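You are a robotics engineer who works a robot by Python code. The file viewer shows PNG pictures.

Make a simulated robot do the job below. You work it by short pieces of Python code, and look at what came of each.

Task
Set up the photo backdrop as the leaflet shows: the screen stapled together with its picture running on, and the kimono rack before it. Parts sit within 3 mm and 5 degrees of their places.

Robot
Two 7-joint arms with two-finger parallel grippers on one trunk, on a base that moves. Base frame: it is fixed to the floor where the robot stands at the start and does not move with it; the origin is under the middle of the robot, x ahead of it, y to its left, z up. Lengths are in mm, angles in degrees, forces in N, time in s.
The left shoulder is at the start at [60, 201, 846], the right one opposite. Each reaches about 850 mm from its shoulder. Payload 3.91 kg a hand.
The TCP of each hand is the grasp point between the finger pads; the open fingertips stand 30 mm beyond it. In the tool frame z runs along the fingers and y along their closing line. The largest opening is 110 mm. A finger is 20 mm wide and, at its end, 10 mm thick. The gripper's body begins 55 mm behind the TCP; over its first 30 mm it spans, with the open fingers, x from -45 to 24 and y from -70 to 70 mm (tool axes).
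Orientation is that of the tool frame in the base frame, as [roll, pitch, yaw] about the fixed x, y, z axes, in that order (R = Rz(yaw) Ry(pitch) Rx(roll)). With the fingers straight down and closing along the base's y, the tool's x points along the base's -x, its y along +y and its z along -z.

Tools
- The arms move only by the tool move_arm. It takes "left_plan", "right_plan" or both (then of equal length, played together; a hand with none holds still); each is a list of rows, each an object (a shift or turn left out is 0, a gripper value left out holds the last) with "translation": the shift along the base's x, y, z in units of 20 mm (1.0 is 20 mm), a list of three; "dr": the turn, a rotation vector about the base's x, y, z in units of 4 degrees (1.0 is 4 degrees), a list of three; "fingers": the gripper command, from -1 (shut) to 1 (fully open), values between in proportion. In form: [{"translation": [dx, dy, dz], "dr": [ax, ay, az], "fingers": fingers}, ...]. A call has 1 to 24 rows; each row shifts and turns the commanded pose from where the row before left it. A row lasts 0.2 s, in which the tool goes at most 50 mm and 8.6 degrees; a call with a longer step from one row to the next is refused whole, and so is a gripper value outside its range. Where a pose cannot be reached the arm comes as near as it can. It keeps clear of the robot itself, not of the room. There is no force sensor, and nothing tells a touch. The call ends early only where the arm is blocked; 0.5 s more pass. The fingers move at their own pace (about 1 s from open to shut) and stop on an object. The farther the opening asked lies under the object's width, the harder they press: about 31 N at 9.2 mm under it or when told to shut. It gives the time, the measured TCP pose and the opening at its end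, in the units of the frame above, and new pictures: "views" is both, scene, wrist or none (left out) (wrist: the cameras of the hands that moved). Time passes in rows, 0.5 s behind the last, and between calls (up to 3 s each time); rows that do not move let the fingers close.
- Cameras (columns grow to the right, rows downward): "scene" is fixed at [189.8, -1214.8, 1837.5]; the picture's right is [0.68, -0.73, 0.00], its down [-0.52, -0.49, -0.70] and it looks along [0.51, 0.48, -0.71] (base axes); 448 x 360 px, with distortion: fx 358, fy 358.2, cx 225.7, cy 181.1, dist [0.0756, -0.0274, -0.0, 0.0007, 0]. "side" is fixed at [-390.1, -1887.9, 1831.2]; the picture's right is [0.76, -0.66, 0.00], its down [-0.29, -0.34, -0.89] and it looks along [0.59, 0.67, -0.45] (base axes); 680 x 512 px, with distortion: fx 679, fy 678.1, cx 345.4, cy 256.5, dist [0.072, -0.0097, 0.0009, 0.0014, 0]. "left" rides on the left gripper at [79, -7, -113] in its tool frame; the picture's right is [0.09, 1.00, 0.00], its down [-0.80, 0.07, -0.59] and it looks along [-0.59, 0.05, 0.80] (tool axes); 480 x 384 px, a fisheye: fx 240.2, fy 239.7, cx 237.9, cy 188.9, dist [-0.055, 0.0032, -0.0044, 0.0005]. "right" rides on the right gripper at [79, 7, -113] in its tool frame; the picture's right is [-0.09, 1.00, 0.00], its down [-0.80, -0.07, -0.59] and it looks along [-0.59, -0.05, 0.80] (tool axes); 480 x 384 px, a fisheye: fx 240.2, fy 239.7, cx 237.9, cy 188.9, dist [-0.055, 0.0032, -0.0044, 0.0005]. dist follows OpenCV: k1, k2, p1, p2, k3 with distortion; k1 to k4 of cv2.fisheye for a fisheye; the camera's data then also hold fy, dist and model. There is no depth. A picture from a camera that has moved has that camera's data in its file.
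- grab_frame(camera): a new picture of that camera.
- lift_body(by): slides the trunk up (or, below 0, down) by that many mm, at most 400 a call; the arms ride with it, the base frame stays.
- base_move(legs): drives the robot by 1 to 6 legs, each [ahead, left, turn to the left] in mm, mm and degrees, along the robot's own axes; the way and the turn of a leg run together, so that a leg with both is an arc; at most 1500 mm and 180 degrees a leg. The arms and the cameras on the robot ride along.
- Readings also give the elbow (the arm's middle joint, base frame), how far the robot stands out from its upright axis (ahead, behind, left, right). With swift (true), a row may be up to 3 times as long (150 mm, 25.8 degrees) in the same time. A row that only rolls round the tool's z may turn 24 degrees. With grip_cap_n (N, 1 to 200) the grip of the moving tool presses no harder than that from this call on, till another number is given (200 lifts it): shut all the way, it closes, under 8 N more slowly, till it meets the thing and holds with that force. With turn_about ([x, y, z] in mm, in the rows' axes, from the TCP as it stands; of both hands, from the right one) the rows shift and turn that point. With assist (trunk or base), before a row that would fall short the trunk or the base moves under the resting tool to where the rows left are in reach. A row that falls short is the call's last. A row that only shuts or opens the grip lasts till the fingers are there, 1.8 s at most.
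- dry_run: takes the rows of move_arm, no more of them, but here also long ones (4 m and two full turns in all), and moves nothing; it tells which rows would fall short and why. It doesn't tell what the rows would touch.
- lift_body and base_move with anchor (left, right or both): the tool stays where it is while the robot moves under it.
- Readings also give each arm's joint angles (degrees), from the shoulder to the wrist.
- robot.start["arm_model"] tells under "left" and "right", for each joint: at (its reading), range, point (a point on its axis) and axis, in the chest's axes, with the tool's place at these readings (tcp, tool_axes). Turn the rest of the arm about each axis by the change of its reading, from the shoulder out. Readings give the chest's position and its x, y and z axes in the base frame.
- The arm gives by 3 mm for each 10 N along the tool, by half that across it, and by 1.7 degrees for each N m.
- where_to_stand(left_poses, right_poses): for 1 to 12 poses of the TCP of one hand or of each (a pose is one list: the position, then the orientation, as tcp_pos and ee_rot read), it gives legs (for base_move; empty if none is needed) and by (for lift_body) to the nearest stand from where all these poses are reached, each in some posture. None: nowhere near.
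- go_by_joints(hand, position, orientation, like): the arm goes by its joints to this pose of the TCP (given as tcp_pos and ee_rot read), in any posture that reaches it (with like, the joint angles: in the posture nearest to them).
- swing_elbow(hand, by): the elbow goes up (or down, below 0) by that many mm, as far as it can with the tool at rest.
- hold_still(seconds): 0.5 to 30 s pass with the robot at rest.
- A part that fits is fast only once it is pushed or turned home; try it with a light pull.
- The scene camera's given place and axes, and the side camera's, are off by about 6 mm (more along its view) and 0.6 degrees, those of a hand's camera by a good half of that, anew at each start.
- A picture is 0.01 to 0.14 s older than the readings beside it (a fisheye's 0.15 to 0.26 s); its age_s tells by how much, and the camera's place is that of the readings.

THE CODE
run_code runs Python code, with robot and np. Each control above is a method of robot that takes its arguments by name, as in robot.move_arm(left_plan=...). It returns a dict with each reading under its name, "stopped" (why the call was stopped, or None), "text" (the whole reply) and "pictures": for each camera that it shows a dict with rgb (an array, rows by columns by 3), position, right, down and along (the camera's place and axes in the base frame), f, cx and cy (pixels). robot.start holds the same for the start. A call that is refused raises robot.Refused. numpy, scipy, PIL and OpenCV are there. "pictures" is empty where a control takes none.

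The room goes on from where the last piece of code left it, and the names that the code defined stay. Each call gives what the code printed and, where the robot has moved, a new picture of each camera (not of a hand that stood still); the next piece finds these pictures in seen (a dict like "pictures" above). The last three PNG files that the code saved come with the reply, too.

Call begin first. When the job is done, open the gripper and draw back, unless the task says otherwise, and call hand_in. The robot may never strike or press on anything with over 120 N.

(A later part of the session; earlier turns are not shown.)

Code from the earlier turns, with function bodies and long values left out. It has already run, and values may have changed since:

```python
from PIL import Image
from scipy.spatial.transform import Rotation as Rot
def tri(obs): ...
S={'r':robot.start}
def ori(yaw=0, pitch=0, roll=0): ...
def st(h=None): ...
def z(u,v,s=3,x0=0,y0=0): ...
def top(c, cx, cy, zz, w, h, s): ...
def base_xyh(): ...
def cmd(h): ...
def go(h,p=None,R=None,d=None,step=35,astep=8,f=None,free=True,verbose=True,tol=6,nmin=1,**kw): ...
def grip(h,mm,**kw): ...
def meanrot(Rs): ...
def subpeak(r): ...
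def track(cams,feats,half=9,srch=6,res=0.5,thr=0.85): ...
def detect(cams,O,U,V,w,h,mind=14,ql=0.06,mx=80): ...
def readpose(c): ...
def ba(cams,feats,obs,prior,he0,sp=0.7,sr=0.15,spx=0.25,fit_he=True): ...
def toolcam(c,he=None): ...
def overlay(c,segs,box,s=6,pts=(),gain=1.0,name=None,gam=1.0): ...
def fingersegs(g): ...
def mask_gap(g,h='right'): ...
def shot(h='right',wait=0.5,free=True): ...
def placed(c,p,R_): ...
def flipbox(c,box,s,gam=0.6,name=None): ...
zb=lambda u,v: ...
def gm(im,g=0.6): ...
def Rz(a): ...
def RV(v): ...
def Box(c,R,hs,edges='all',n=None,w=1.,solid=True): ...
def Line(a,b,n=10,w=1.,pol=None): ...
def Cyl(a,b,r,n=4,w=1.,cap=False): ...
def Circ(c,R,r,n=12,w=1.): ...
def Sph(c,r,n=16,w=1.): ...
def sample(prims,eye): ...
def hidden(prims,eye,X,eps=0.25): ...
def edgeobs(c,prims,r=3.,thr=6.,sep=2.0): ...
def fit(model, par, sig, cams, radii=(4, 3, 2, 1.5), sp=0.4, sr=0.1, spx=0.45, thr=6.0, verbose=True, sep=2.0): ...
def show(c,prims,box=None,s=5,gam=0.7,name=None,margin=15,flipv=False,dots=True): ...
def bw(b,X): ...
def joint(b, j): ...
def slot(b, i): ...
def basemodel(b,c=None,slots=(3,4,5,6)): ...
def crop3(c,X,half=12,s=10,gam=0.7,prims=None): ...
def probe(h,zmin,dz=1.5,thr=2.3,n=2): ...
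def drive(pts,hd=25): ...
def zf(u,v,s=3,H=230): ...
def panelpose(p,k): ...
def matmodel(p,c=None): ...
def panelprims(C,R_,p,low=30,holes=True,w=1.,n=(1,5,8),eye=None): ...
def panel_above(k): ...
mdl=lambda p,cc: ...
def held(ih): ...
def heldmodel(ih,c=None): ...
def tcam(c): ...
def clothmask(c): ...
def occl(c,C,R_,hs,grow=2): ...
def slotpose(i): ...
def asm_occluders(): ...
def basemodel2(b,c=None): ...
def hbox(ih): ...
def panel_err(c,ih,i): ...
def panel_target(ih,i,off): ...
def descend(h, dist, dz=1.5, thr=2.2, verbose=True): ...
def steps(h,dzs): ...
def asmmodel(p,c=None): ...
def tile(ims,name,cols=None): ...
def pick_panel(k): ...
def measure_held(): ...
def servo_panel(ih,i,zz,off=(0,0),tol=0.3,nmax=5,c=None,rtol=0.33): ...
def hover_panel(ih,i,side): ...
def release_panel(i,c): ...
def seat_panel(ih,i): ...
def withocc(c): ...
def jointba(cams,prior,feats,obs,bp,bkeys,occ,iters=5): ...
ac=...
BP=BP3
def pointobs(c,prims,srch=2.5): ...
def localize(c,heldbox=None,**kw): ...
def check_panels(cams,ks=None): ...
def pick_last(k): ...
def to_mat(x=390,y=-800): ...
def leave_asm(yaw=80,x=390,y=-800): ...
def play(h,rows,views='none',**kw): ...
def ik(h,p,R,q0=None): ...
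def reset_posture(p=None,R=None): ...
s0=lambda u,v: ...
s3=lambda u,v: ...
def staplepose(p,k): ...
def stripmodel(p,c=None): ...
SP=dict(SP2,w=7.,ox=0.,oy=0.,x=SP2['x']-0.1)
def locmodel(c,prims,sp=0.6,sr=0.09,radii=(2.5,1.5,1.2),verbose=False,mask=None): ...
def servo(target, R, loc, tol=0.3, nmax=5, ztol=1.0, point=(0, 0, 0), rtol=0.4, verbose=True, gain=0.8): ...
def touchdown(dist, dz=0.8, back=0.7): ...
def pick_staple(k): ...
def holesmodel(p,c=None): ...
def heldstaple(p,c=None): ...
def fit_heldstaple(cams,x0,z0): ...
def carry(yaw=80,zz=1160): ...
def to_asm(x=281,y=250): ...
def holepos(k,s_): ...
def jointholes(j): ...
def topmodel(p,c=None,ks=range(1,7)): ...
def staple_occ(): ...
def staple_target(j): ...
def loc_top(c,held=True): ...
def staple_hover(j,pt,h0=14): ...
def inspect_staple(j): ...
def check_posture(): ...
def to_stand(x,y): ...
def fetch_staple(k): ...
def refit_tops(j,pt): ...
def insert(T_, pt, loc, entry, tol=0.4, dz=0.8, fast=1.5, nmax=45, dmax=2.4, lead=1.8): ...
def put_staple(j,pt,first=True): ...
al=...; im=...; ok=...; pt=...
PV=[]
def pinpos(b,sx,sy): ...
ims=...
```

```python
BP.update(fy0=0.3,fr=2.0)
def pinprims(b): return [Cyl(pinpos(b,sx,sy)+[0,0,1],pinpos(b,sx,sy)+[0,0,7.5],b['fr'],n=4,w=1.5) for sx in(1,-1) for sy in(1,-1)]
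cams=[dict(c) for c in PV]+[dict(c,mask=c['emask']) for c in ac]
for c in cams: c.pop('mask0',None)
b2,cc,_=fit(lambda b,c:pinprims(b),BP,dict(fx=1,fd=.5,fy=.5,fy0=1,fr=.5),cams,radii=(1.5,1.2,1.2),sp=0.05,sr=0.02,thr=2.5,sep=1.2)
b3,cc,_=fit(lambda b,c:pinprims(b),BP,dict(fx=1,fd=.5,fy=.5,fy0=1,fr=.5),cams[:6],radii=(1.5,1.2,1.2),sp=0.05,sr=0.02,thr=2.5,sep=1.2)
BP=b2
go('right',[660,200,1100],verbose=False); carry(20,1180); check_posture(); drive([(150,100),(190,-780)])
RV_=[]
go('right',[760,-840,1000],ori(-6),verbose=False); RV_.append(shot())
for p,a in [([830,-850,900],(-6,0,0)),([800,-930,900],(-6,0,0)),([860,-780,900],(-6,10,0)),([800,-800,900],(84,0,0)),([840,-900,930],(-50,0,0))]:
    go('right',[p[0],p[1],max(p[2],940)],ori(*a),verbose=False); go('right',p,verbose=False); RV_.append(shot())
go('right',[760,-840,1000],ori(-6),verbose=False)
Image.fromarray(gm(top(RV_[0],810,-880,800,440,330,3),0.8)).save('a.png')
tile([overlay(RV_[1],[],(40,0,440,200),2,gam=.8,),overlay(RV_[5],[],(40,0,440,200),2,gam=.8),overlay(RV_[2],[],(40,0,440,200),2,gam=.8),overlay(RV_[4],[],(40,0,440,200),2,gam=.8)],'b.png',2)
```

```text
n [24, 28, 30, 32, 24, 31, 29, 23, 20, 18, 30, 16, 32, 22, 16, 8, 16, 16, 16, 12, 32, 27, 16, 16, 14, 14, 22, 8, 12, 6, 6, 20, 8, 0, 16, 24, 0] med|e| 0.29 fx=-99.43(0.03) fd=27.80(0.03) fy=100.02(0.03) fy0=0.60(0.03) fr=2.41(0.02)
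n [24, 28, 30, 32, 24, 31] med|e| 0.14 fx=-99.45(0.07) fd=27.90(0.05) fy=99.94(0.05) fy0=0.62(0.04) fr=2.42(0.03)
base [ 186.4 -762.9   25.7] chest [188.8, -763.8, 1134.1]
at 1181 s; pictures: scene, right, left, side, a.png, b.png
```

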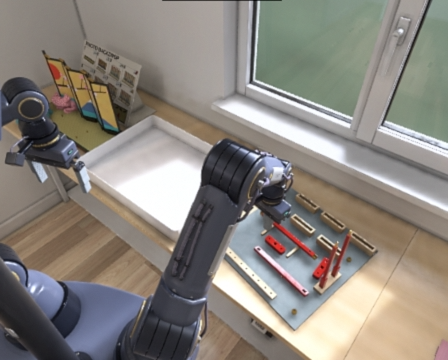

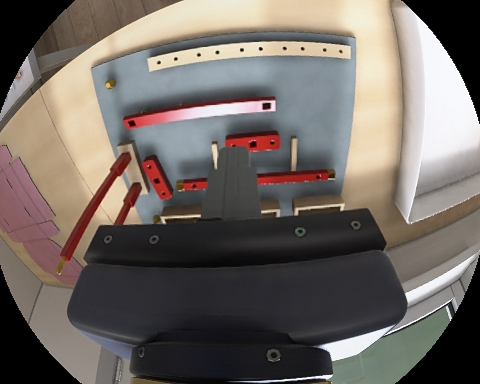

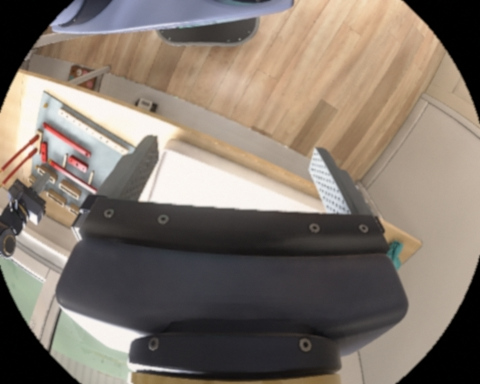

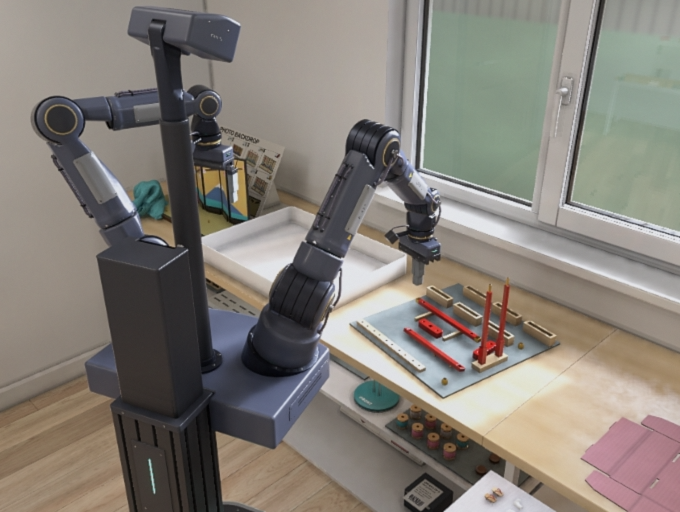

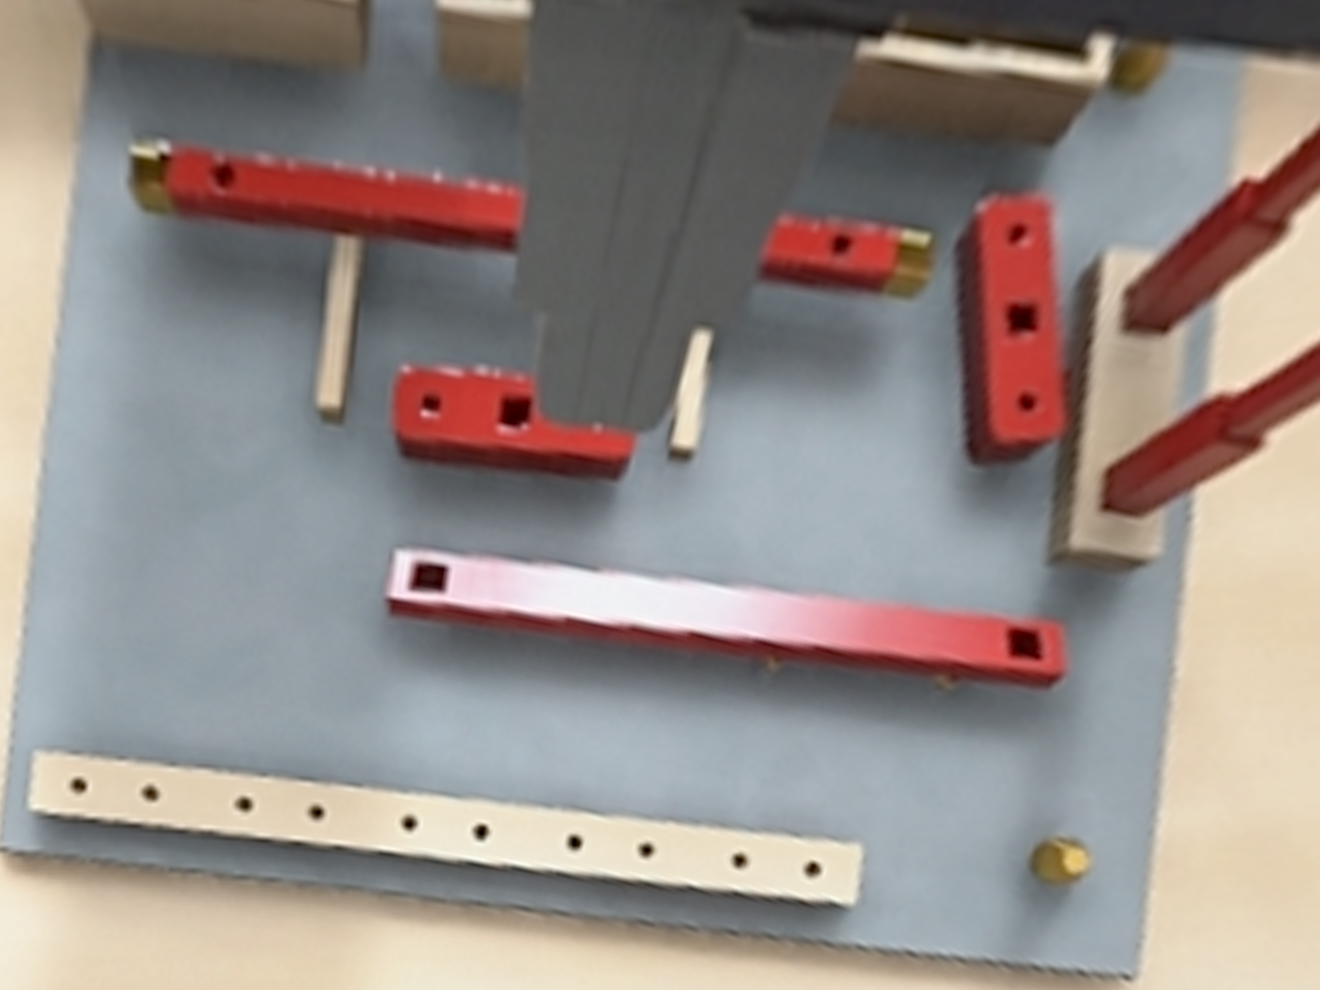

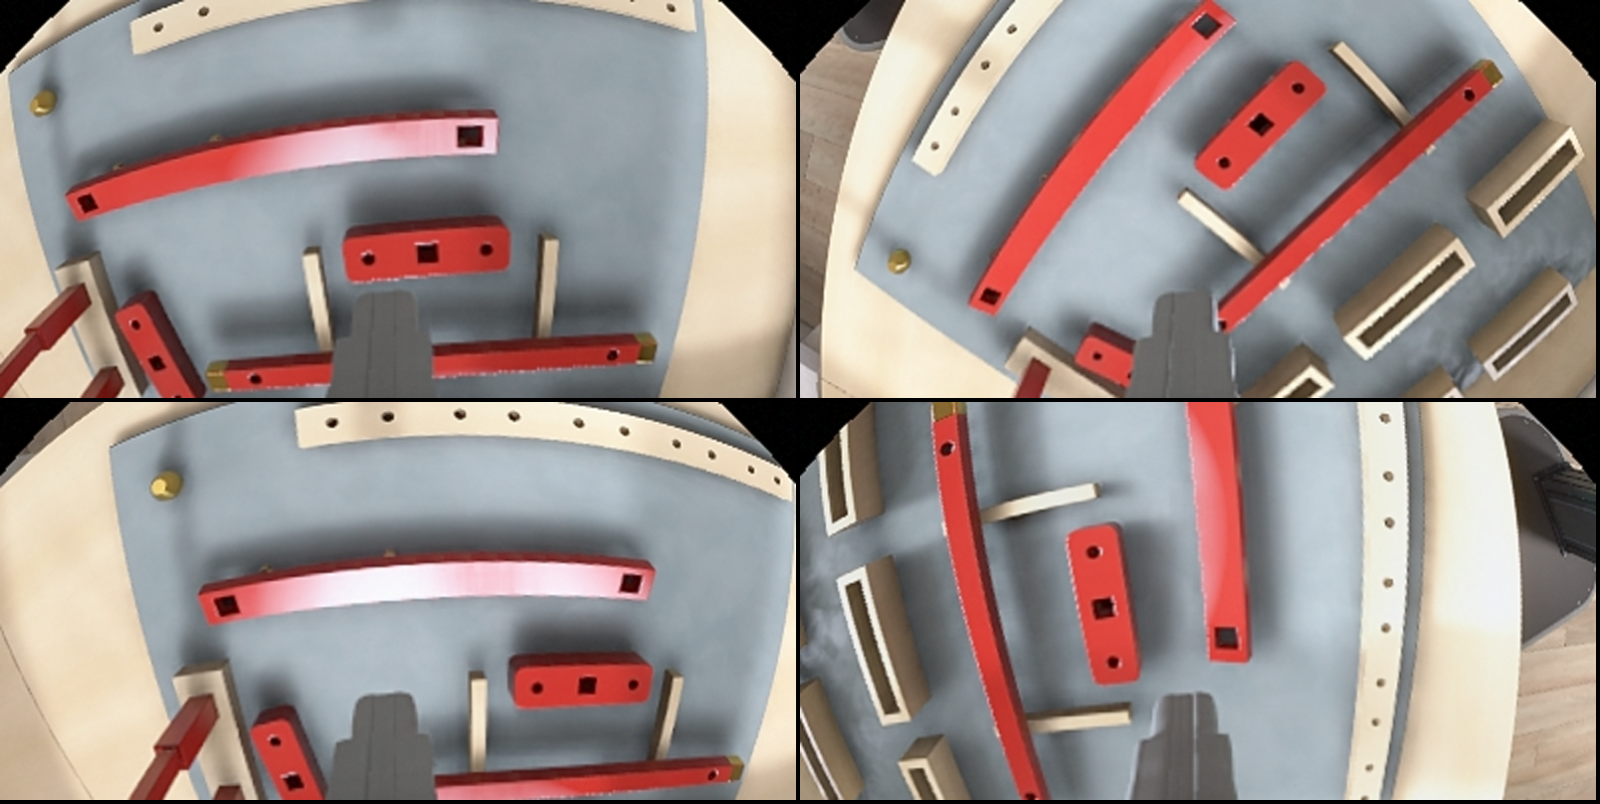

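```python
def sqprims(C,R_,s,n=2,w=1.5):
    q=[C+R_@[a*s/2,b*s/2,0] for a,b in((1,1),(1,-1),(-1,-1),(-1,1))]
    return [Line(q[i]+(q[(i+1)%4]-q[i])*.12,q[i]+(q[(i+1)%4]-q[i])*.88,n,w=w) for i in range(4)]
def footprims(C,R_,p,w=1.):
    # C: middle of the top face; x along the length
    pr=[Box(C+R_@[0,0,-p['fh']/2],R_,[p['fl']/2,p['fw']/2,p['fh']/2],edges='sil',n=(7,2,0),w=0.6*w)]
    return pr+[Circ(C+R_@[s_*p['fd'],0,0],R_,p['fr'],n=10,w=w) for s_ in(-1,1)]+sqprims(C,R_,p['fs'],w=1.5*w)
def lowprims(C,R_,p,w=1.):
    pr=[Box(C+R_@[0,0,-p['lh']/2],R_,[p['lw']/2,p['ll']/2,p['lh']/2],edges='sil',n=(2,20,0),w=0.6*w)]
    for s_ in(-1,1): pr+=sqprims(C+R_@[0,s_*p['ld'],0],R_,p['ls'],w=1.5*w)
    return pr
def topprims(C,R_,p,w=1.):
    pr=[Box(C+R_@[0,0,-p['th']/2],R_,[p['tw']/2,p['tl']/2,p['th']/2],edges='sil',n=(2,20,0),w=0.6*w)]
    return pr+[Circ(C+R_@[0,s_*p['td'],0],R_,p['tr'],n=10,w=w) for s_ in(-1,1)]
def pz(p,k): return np.array([p[k+'x'],p[k+'y'],p[k+'z']]),Rz(p[k+'a'])
RP=dict(fl=78.,fw=24.,fh=18.,fd=28.,fr=2.7,fs=10.,Ax=835.,Ay=-831.7,Az=806.,Aa=83.6,Bx=865.7,By=-997.4,Bz=806.,Ba=3.8,
 lw=18.,ll=222.,lh=10.,ld=100.,ls=10.5,Lx=772.,Ly=-902.4,Lz=799.,La=-6.4,tw=13.,tl=258.,th=13.,td=100.,tr=2.8,Tx=897.5,Ty=-837.,Tz=811.,Ta=-6.3)
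LEFT=['A','B','L','T']
def rackmat(p,c=None):
    f={'A':footprims,'B':footprims,'L':lowprims,'T':topprims}; pr=[]
    for k in LEFT: pr+=f[k](*pz(p,k),p)
    return pr
sig={k:(3 if k[1]!='a' else 1.5) for k in RP}; sig.update(fd=.3,ld=.4,td=.4,fr=.5,tr=.5,fs=1,ls=1)
RP2,rc,dx=fit(rackmat,RP,sig,RV_,radii=(4,3,2,1.5,1.2),thr=5)
tile([show(rc[1],rackmat(RP2),(60,40,380,200),4.),show(rc[2],rackmat(RP2),(100,70,390,200),4)],'a.png',1)
```

```text
n [156, 186, 156, 189, 122, 141] med|e| 0.16 fl=79.38(0.31) fw=22.87(0.22) fh=18.18(0.35) fd=27.95(0.08) fr=2.72(0.04) fs=9.56(0.11) Ax=835.53(0.26) Ay=-831.05(0.19) Az=805.09(0.51) Aa=84.66(0.13) Bx=866.25(0.38) By=-997.19(0.46) Bz=804.98(0.63) Ba=3.30(0.24) lw=17.66(0.19) ll=222.94(2.69) lh=-2.47(1.08) ld=100.00(0.40) ls=10.50(1.00) Lx=771.37(0.26) Ly=-900.46(1.36) Lz=799.80(0.78) La=-6.38(0.06) tw=12.23(0.26) tl=258.99(0.75) th=12.91(0.37) td=99.67(0.24) tr=3.16(0.07) Tx=896.92(0.39) Ty=-835.98(0.22) Tz=811.51(0.54) Ta=-6.46(0.06)
at 1181 s; pictures: a.png
```

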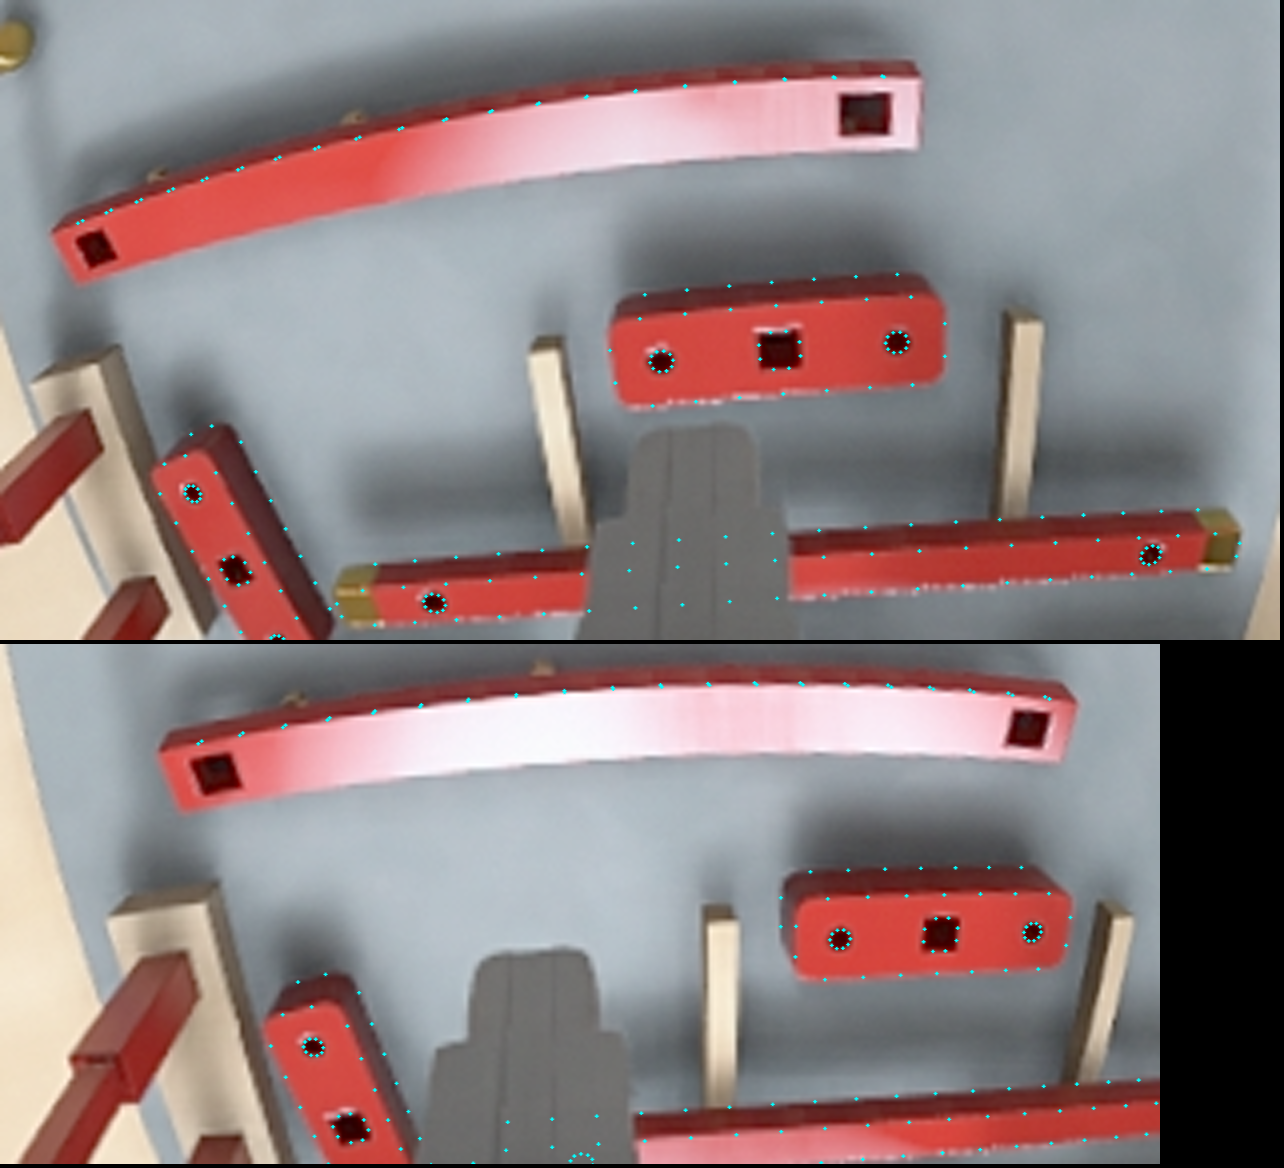

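```python
Xa,_=tri([(rc[1],z(96,247,4,60,40)),(rc[2],z(216,129,4,100,70))]); Xb,_=tri([(rc[1],z(865,114,4,60,40)),(rc[2],z(1027,85,4,100,70))]); print(Xa,Xb)
RP=dict(RP2,Lx=(Xa[0]+Xb[0])/2,Ly=(Xa[1]+Xb[1])/2,Lz=(Xa[2]+Xb[2])/2,lh=9.,lw=18.,ll=222.)
RP,rc,dx=fit(rackmat,RP,dict(lw=1,ll=2,lh=2,ld=.4,ls=1,Lx=2,Ly=2,Lz=2,La=.5),rc,radii=(2.5,1.5,1.2),thr=5,sp=.15,sr=.04)
def matprims(): return rackmat(RP)+stripmodel(SP)
loc_mat=lambda c:locmodel(c,matprims())
FT=np.array([[-1,0,0],[0,1,0],[0,0,-1.]])   # part axes in the tool frame when the part's x lies along the hand's heading
def heldpose(p): return np.array([p['x'],p['y'],p['z']]),RV([p['rx'],p['ry'],p['rz']])@FT
def tcam2(c):
    d=toolcam(c); d.pop('T',None); return d
def pick_foot(k):
    C,R_=pz(RP,k); R=ori(RP[k+'a']); grip('right',36,grip_cap_n=200); g=(0,0.3,0)
    go('right',C+[0,0,130],R,verbose=False); go('right',C+[0,0,45],R,verbose=False)
    servo(C+[0,0,38],R,loc_mat,tol=0.7,point=g,verbose=False); go('right',d=[0,0,-21],step=7,free=False,verbose=False)
    c=servo(C+[0,0,16],R,loc_mat,tol=0.5,rtol=0.6,point=g,verbose=False); print('grasp err',c['e'],c['er'])
    gp=grip('right',0); assert 21<gp<25,gp
    c1=loc_mat(shot(free=False)); pin=c1['T'][1].inv().apply(C-c1['T'][0]); print('gap',gp,'in hand',pin)
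    steps('right',[3,5]); go('right',d=[0,0,50],step=15,verbose=False); LEFT.remove(k); c2=shot(); go('right',d=[-30,0,60],verbose=False); c3=shot()
    ih,_,_=fit(lambda p,c:footprims(*heldpose(p),RP),dict(x=pin[0],y=0.3,z=pin[2],rx=0.,ry=0.,rz=0.),dict(x=1,y=.5,z=.5,rz=.5,ry=.2),[tcam2(c2),tcam2(c3)],radii=(2.5,1.5,1.2),thr=5)
    return ih,show(tcam2(c3),footprims(*heldpose(ih),RP),(190,90,280,215),6,gam=.8)
ihf,im=pick_foot('A'); tile([im,show(rc[2],rackmat(RP),(130,80,380,140),4)],'a.png')
```

```text
[  760.35 -1001.32   798.89] [ 782.99 -801.94  798.63]
n [136, 186, 136, 189, 123, 139] med|e| 0.16 lw=17.29(0.18) ll=222.42(1.79) lh=1.57(1.21) ld=100.00(0.40) ls=10.50(1.00) Lx=771.34(0.14) Ly=-900.74(0.93) Lz=802.52(0.82) La=-6.37(0.05)
grasp err [-0.47 -0.28 -0.07] [ 0.31 -0.03 -0.06]
gap 22.8 in hand [-0.71  0.07 15.85]
822.0/822.4 827.0/827.1
n [34, 34] med|e| 0.22 x=-0.38(0.18) y=0.30(0.06) z=15.25(0.30) rz=0.30(0.15) ry=-0.10(0.18)
at 1199 s; pictures: scene, right, side, a.png
```

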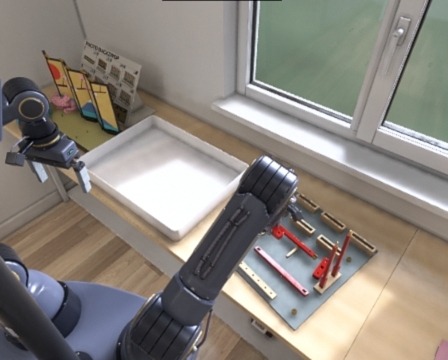

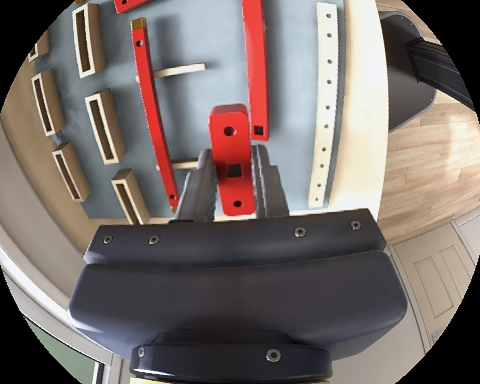

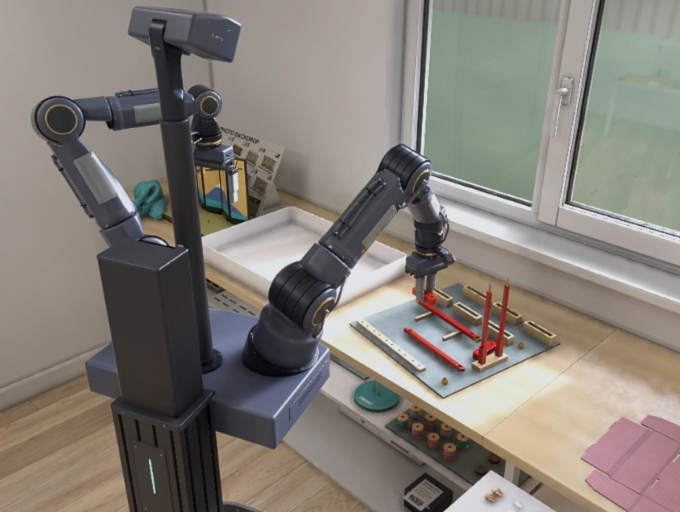

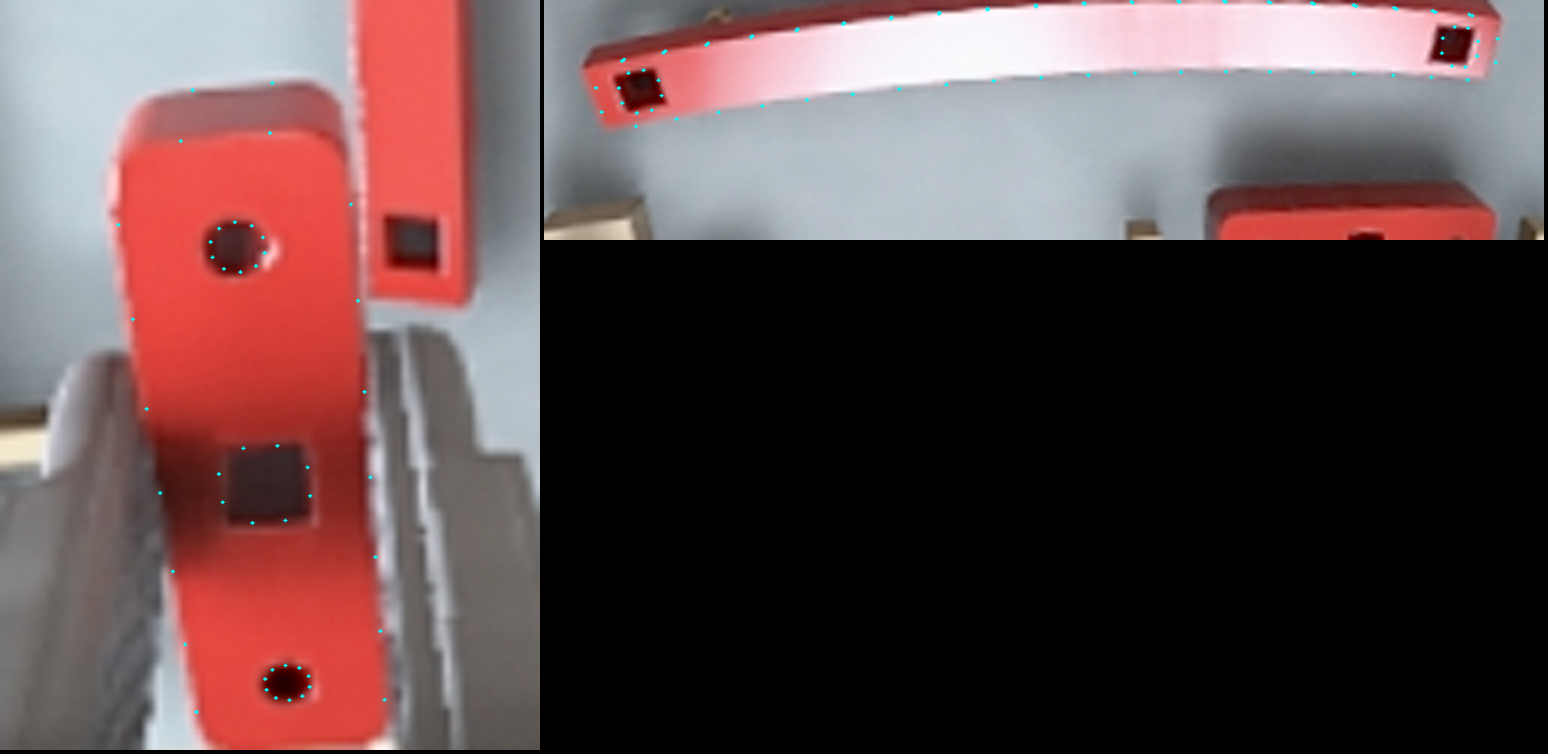

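```python
RP.update(lh=9.,lw=18.,Lx=771.6,Ly=-901.6,Lz=798.8)
FEET={}
def rack_occ():
    return [Box(bw(BP,[BP['fx'],BP['fy0']+sy*BP['fy'],9]),Rz(BP['yaw']),[41,13,10],w=0) for sy in FEET]
def lowmodel(): return basemodel2(BP)+pinprims(BP)+rack_occ()
def place_foot(ih,sy):
    carry(20,1130); check_posture(); b=base_xyh(); drive([(min(b[0],190),-500),(110,300)]); check_posture()
    C,R_=heldpose(ih); pt=C+R_@[0,0,-RP['fh']]; hb=(C+R_@[0,0,-9],R_,[40,12,9])
    T_=bw(BP,[BP['fx'],BP['fy0']+sy*BP['fy'],0]); R=Rot.from_matrix(Rz(BP['yaw'])@R_.T)
    go('right',[660,T_[1],1000],R,verbose=False); go('right',T_-R.apply(pt)+[-20,0,70],verbose=False); go('right',T_-R.apply(pt)+[0,0,28],step=15,verbose=False)
    loc=lambda c,v=False:localize(c,hb,verbose=v,model=lowmodel())
    c=servo(T_+[0,0,17],R,loc,tol=0.6,point=pt,rtol=0.3); c=loc(c,True); print('sd',np.sqrt(np.diag(c['cov'])))
    e,c2=insert(T_,pt,loc,9.5)
    return e,c2,T_,loc,pt
e,c2,T_,loc,pt=place_foot(ihf,-1)
show(c2,lowmodel(),(40,0,440,215),3.5,name='a.png')
```

```text
base [110.9 303.4  25.5] chest [109.9, 301.5, 1133.4]
  e [ 1.45  2.05 12.08] r [ 0.03 -0.21  0.25]
  e [0.65 1.03 2.  ] r [-0.02 -0.19  0.28]
  e [ 0.04 -0.51  1.02] r [-0.   -0.15  0.29]
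  e [-0.57 -0.04  0.18] r [-0.02 -0.21  0.23]
  edges 55 pts 0 med 0.08 corr [ 0.01  0.02  0.02 -0.01  0.    0.01]
sd [0.13 0.35 0.37 0.08 0.09 0.05]
-0.6,0.0,17.3|0.5 0.3,0.1,17.5|0.7 -0.3,-0.5,13.5|0.7 -0.3,-0.5,13.5|0.7 -0.1,0.7,13.8|1.1 0.2,-0.0,13.8|0.3 -0.5,0.4,10.8|0.1 0.5,-0.2,11.0|0.3 0.5,-0.3,11.1|0.3 0.2,-0.2,10.8|0.1 -0.5,0.1,10.1|0.2 -0.5,0.2,10.2|0.3 -0.4,-0.2,10.6|0.7 0.6,-0.3,9.4|-0.5 -0.0,-0.0,9.7|-0.2 -0.0,-0.0,9.7|0.5 0.3,-0.1,7.6|-0.7 -0.3,0.2,6.9|0.1 0.8,-0.0,5.4|0.1 0.7,-0.1,3.8|0.0 -0.2,-0.3,2.7|0.4 -0.3,-0.1,1.4|0.6 -0.2,-0.4,-0.1|0.6 -0.2,-0.5,-0.8|1.4 -0.2,-0.3,-1.3|2.4 -0.2,-0.3,-1.3|3.9
at 1242 s; pictures: scene, right, left, side, a.png
```

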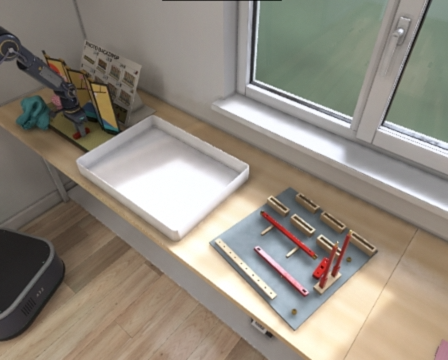

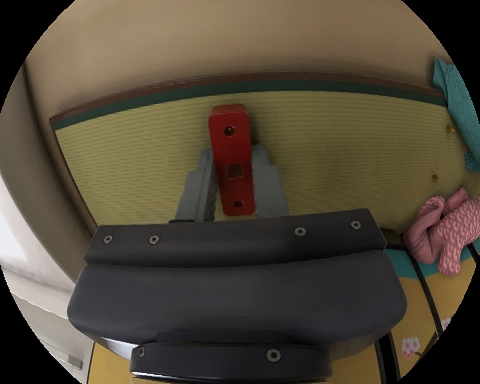

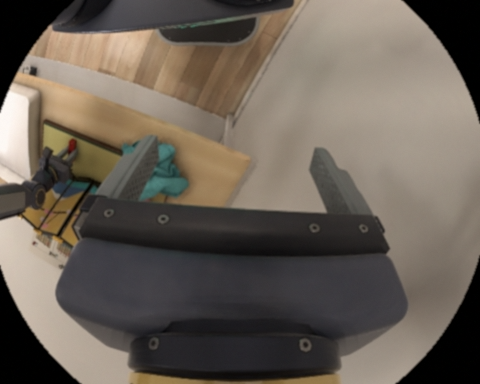

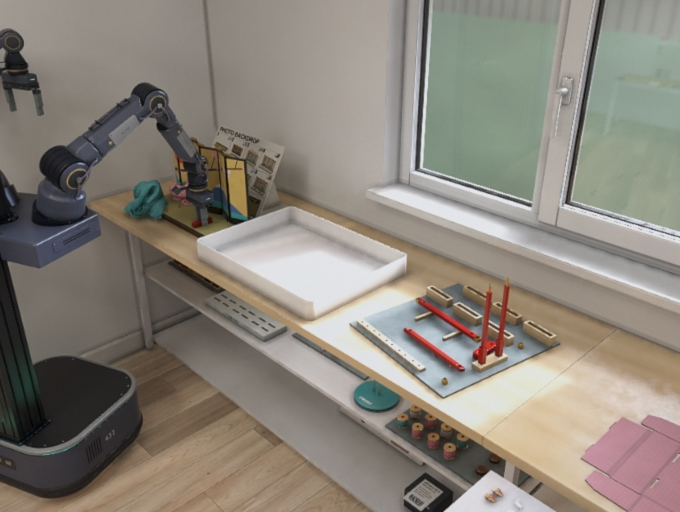

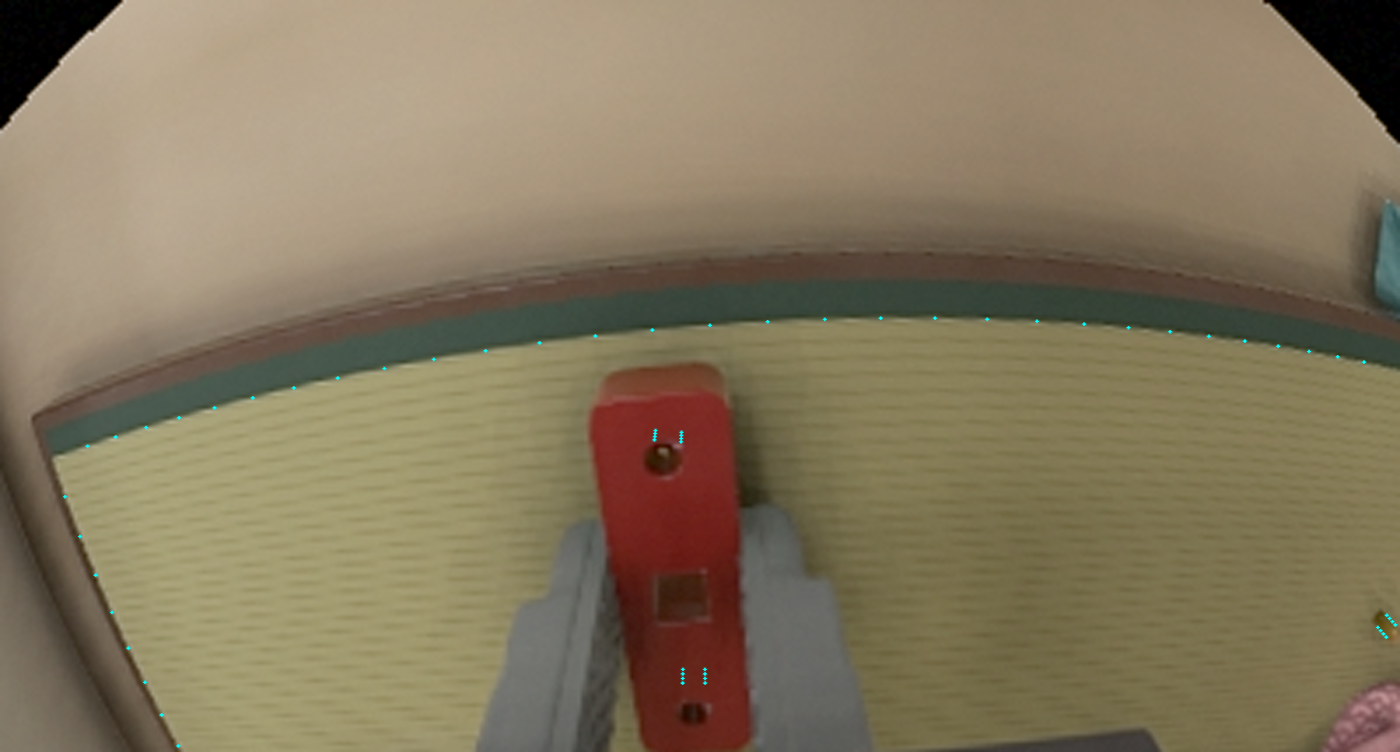

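```python
def press_release(loc,pt,T_,gap,up=60,extra=(-1.5,-1.5)):
    steps('right',list(extra)); c=loc(shot(free=False)); print('seated',c['T'][0]+c['T'][1].apply(pt)-T_)
    go('right',d=[0,0,c['T'][0][2]-cmd('right')['p'][2]-0.6],free=False,verbose=False); grip('right',gap); go('right',d=[0,0,up],step=12,verbose=False)
press_release(loc,pt,T_,40); FEET[-1]=True
def check_foot(sy):
    T_=bw(BP,[BP['fx'],BP['fy0']+sy*BP['fy'],0]); cams=[]
    for d,a in(([0,0,95],(3.5,0,0)),([-10,-sy*50,90],(3.5,10,sy*20))):
        go('right',T_+d,ori(*a),verbose=False); cams.append(localize(shot(),verbose=False,model=lowmodel()))
    p,cc,_=fit(lambda p,c:footprims(*pz(p,'F'),RP),dict(Fx=T_[0],Fy=T_[1],Fz=T_[2]+17.5,Fa=BP['yaw']),dict(Fx=1,Fy=1,Fz=2,Fa=1),cams,radii=(2.5,1.5,1.2),sp=.15,sr=.04,verbose=False)
    FEET[sy]=p; print('foot',sy,pz(p,'F')[0]-T_,p['Fa']-BP['yaw']); go('right',T_+[-40,0,170],ori(3.5),verbose=False)
    return show(cc[1],footprims(*pz(p,'F'),RP),None,5,gam=.7)
im=check_foot(-1)
go('right',[660,200,1100],verbose=False); carry(20,1180); check_posture(); drive([(150,100),(230,-820)])
QV=[]
for p,a in [([800,-1000,1120],(-6,20,0)),([850,-1045,1110],(-6,0,0)),([855,-1040,1110],(-60,0,0)),([850,-1000,1110],(-90,15,0)),([830,-1050,1120],(60,0,0))]:
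    go('right',p,ori(*a),verbose=False); QV.append(loc_mat(shot()))
go('right',[800,-900,1130],ori(-6),verbose=False); st('right')
tile([overlay(QV[0],[],(100,20,330,215),3.5,gam=.8),overlay(QV[3],[],(130,20,360,215),3.5,gam=.8),overlay(QV[1],[],(170,40,300,170),5,gam=.8),im],'a.png',2)
```

```text
822.3/827.8 820.8/827.7
seated [-0.24 -0.3  -1.3 ]
foot -1 [-0.37 -0.68 17.09] 0.26236255140283626
base [ 240.8 -828.7   25.9] chest [238.0, -828.6, 1134.2]
right pos [ 798.1 -900.9 1129. ] rot [-179.6, 0.2, 174.0] gap 39.9 q [-8.9, 20.8, -17.6, 87.3, -15.0, 70.7, 29.0] elb [525.9, -1012.5, 1441.3]
base [240.8, -828.5, 25.9] chest [237.7, -829.1, 1133.9] out [524.0, 287.0, 408.0, 369.0] t 1276.6
at 1277 s; pictures: scene, right, left, side, a.png
```

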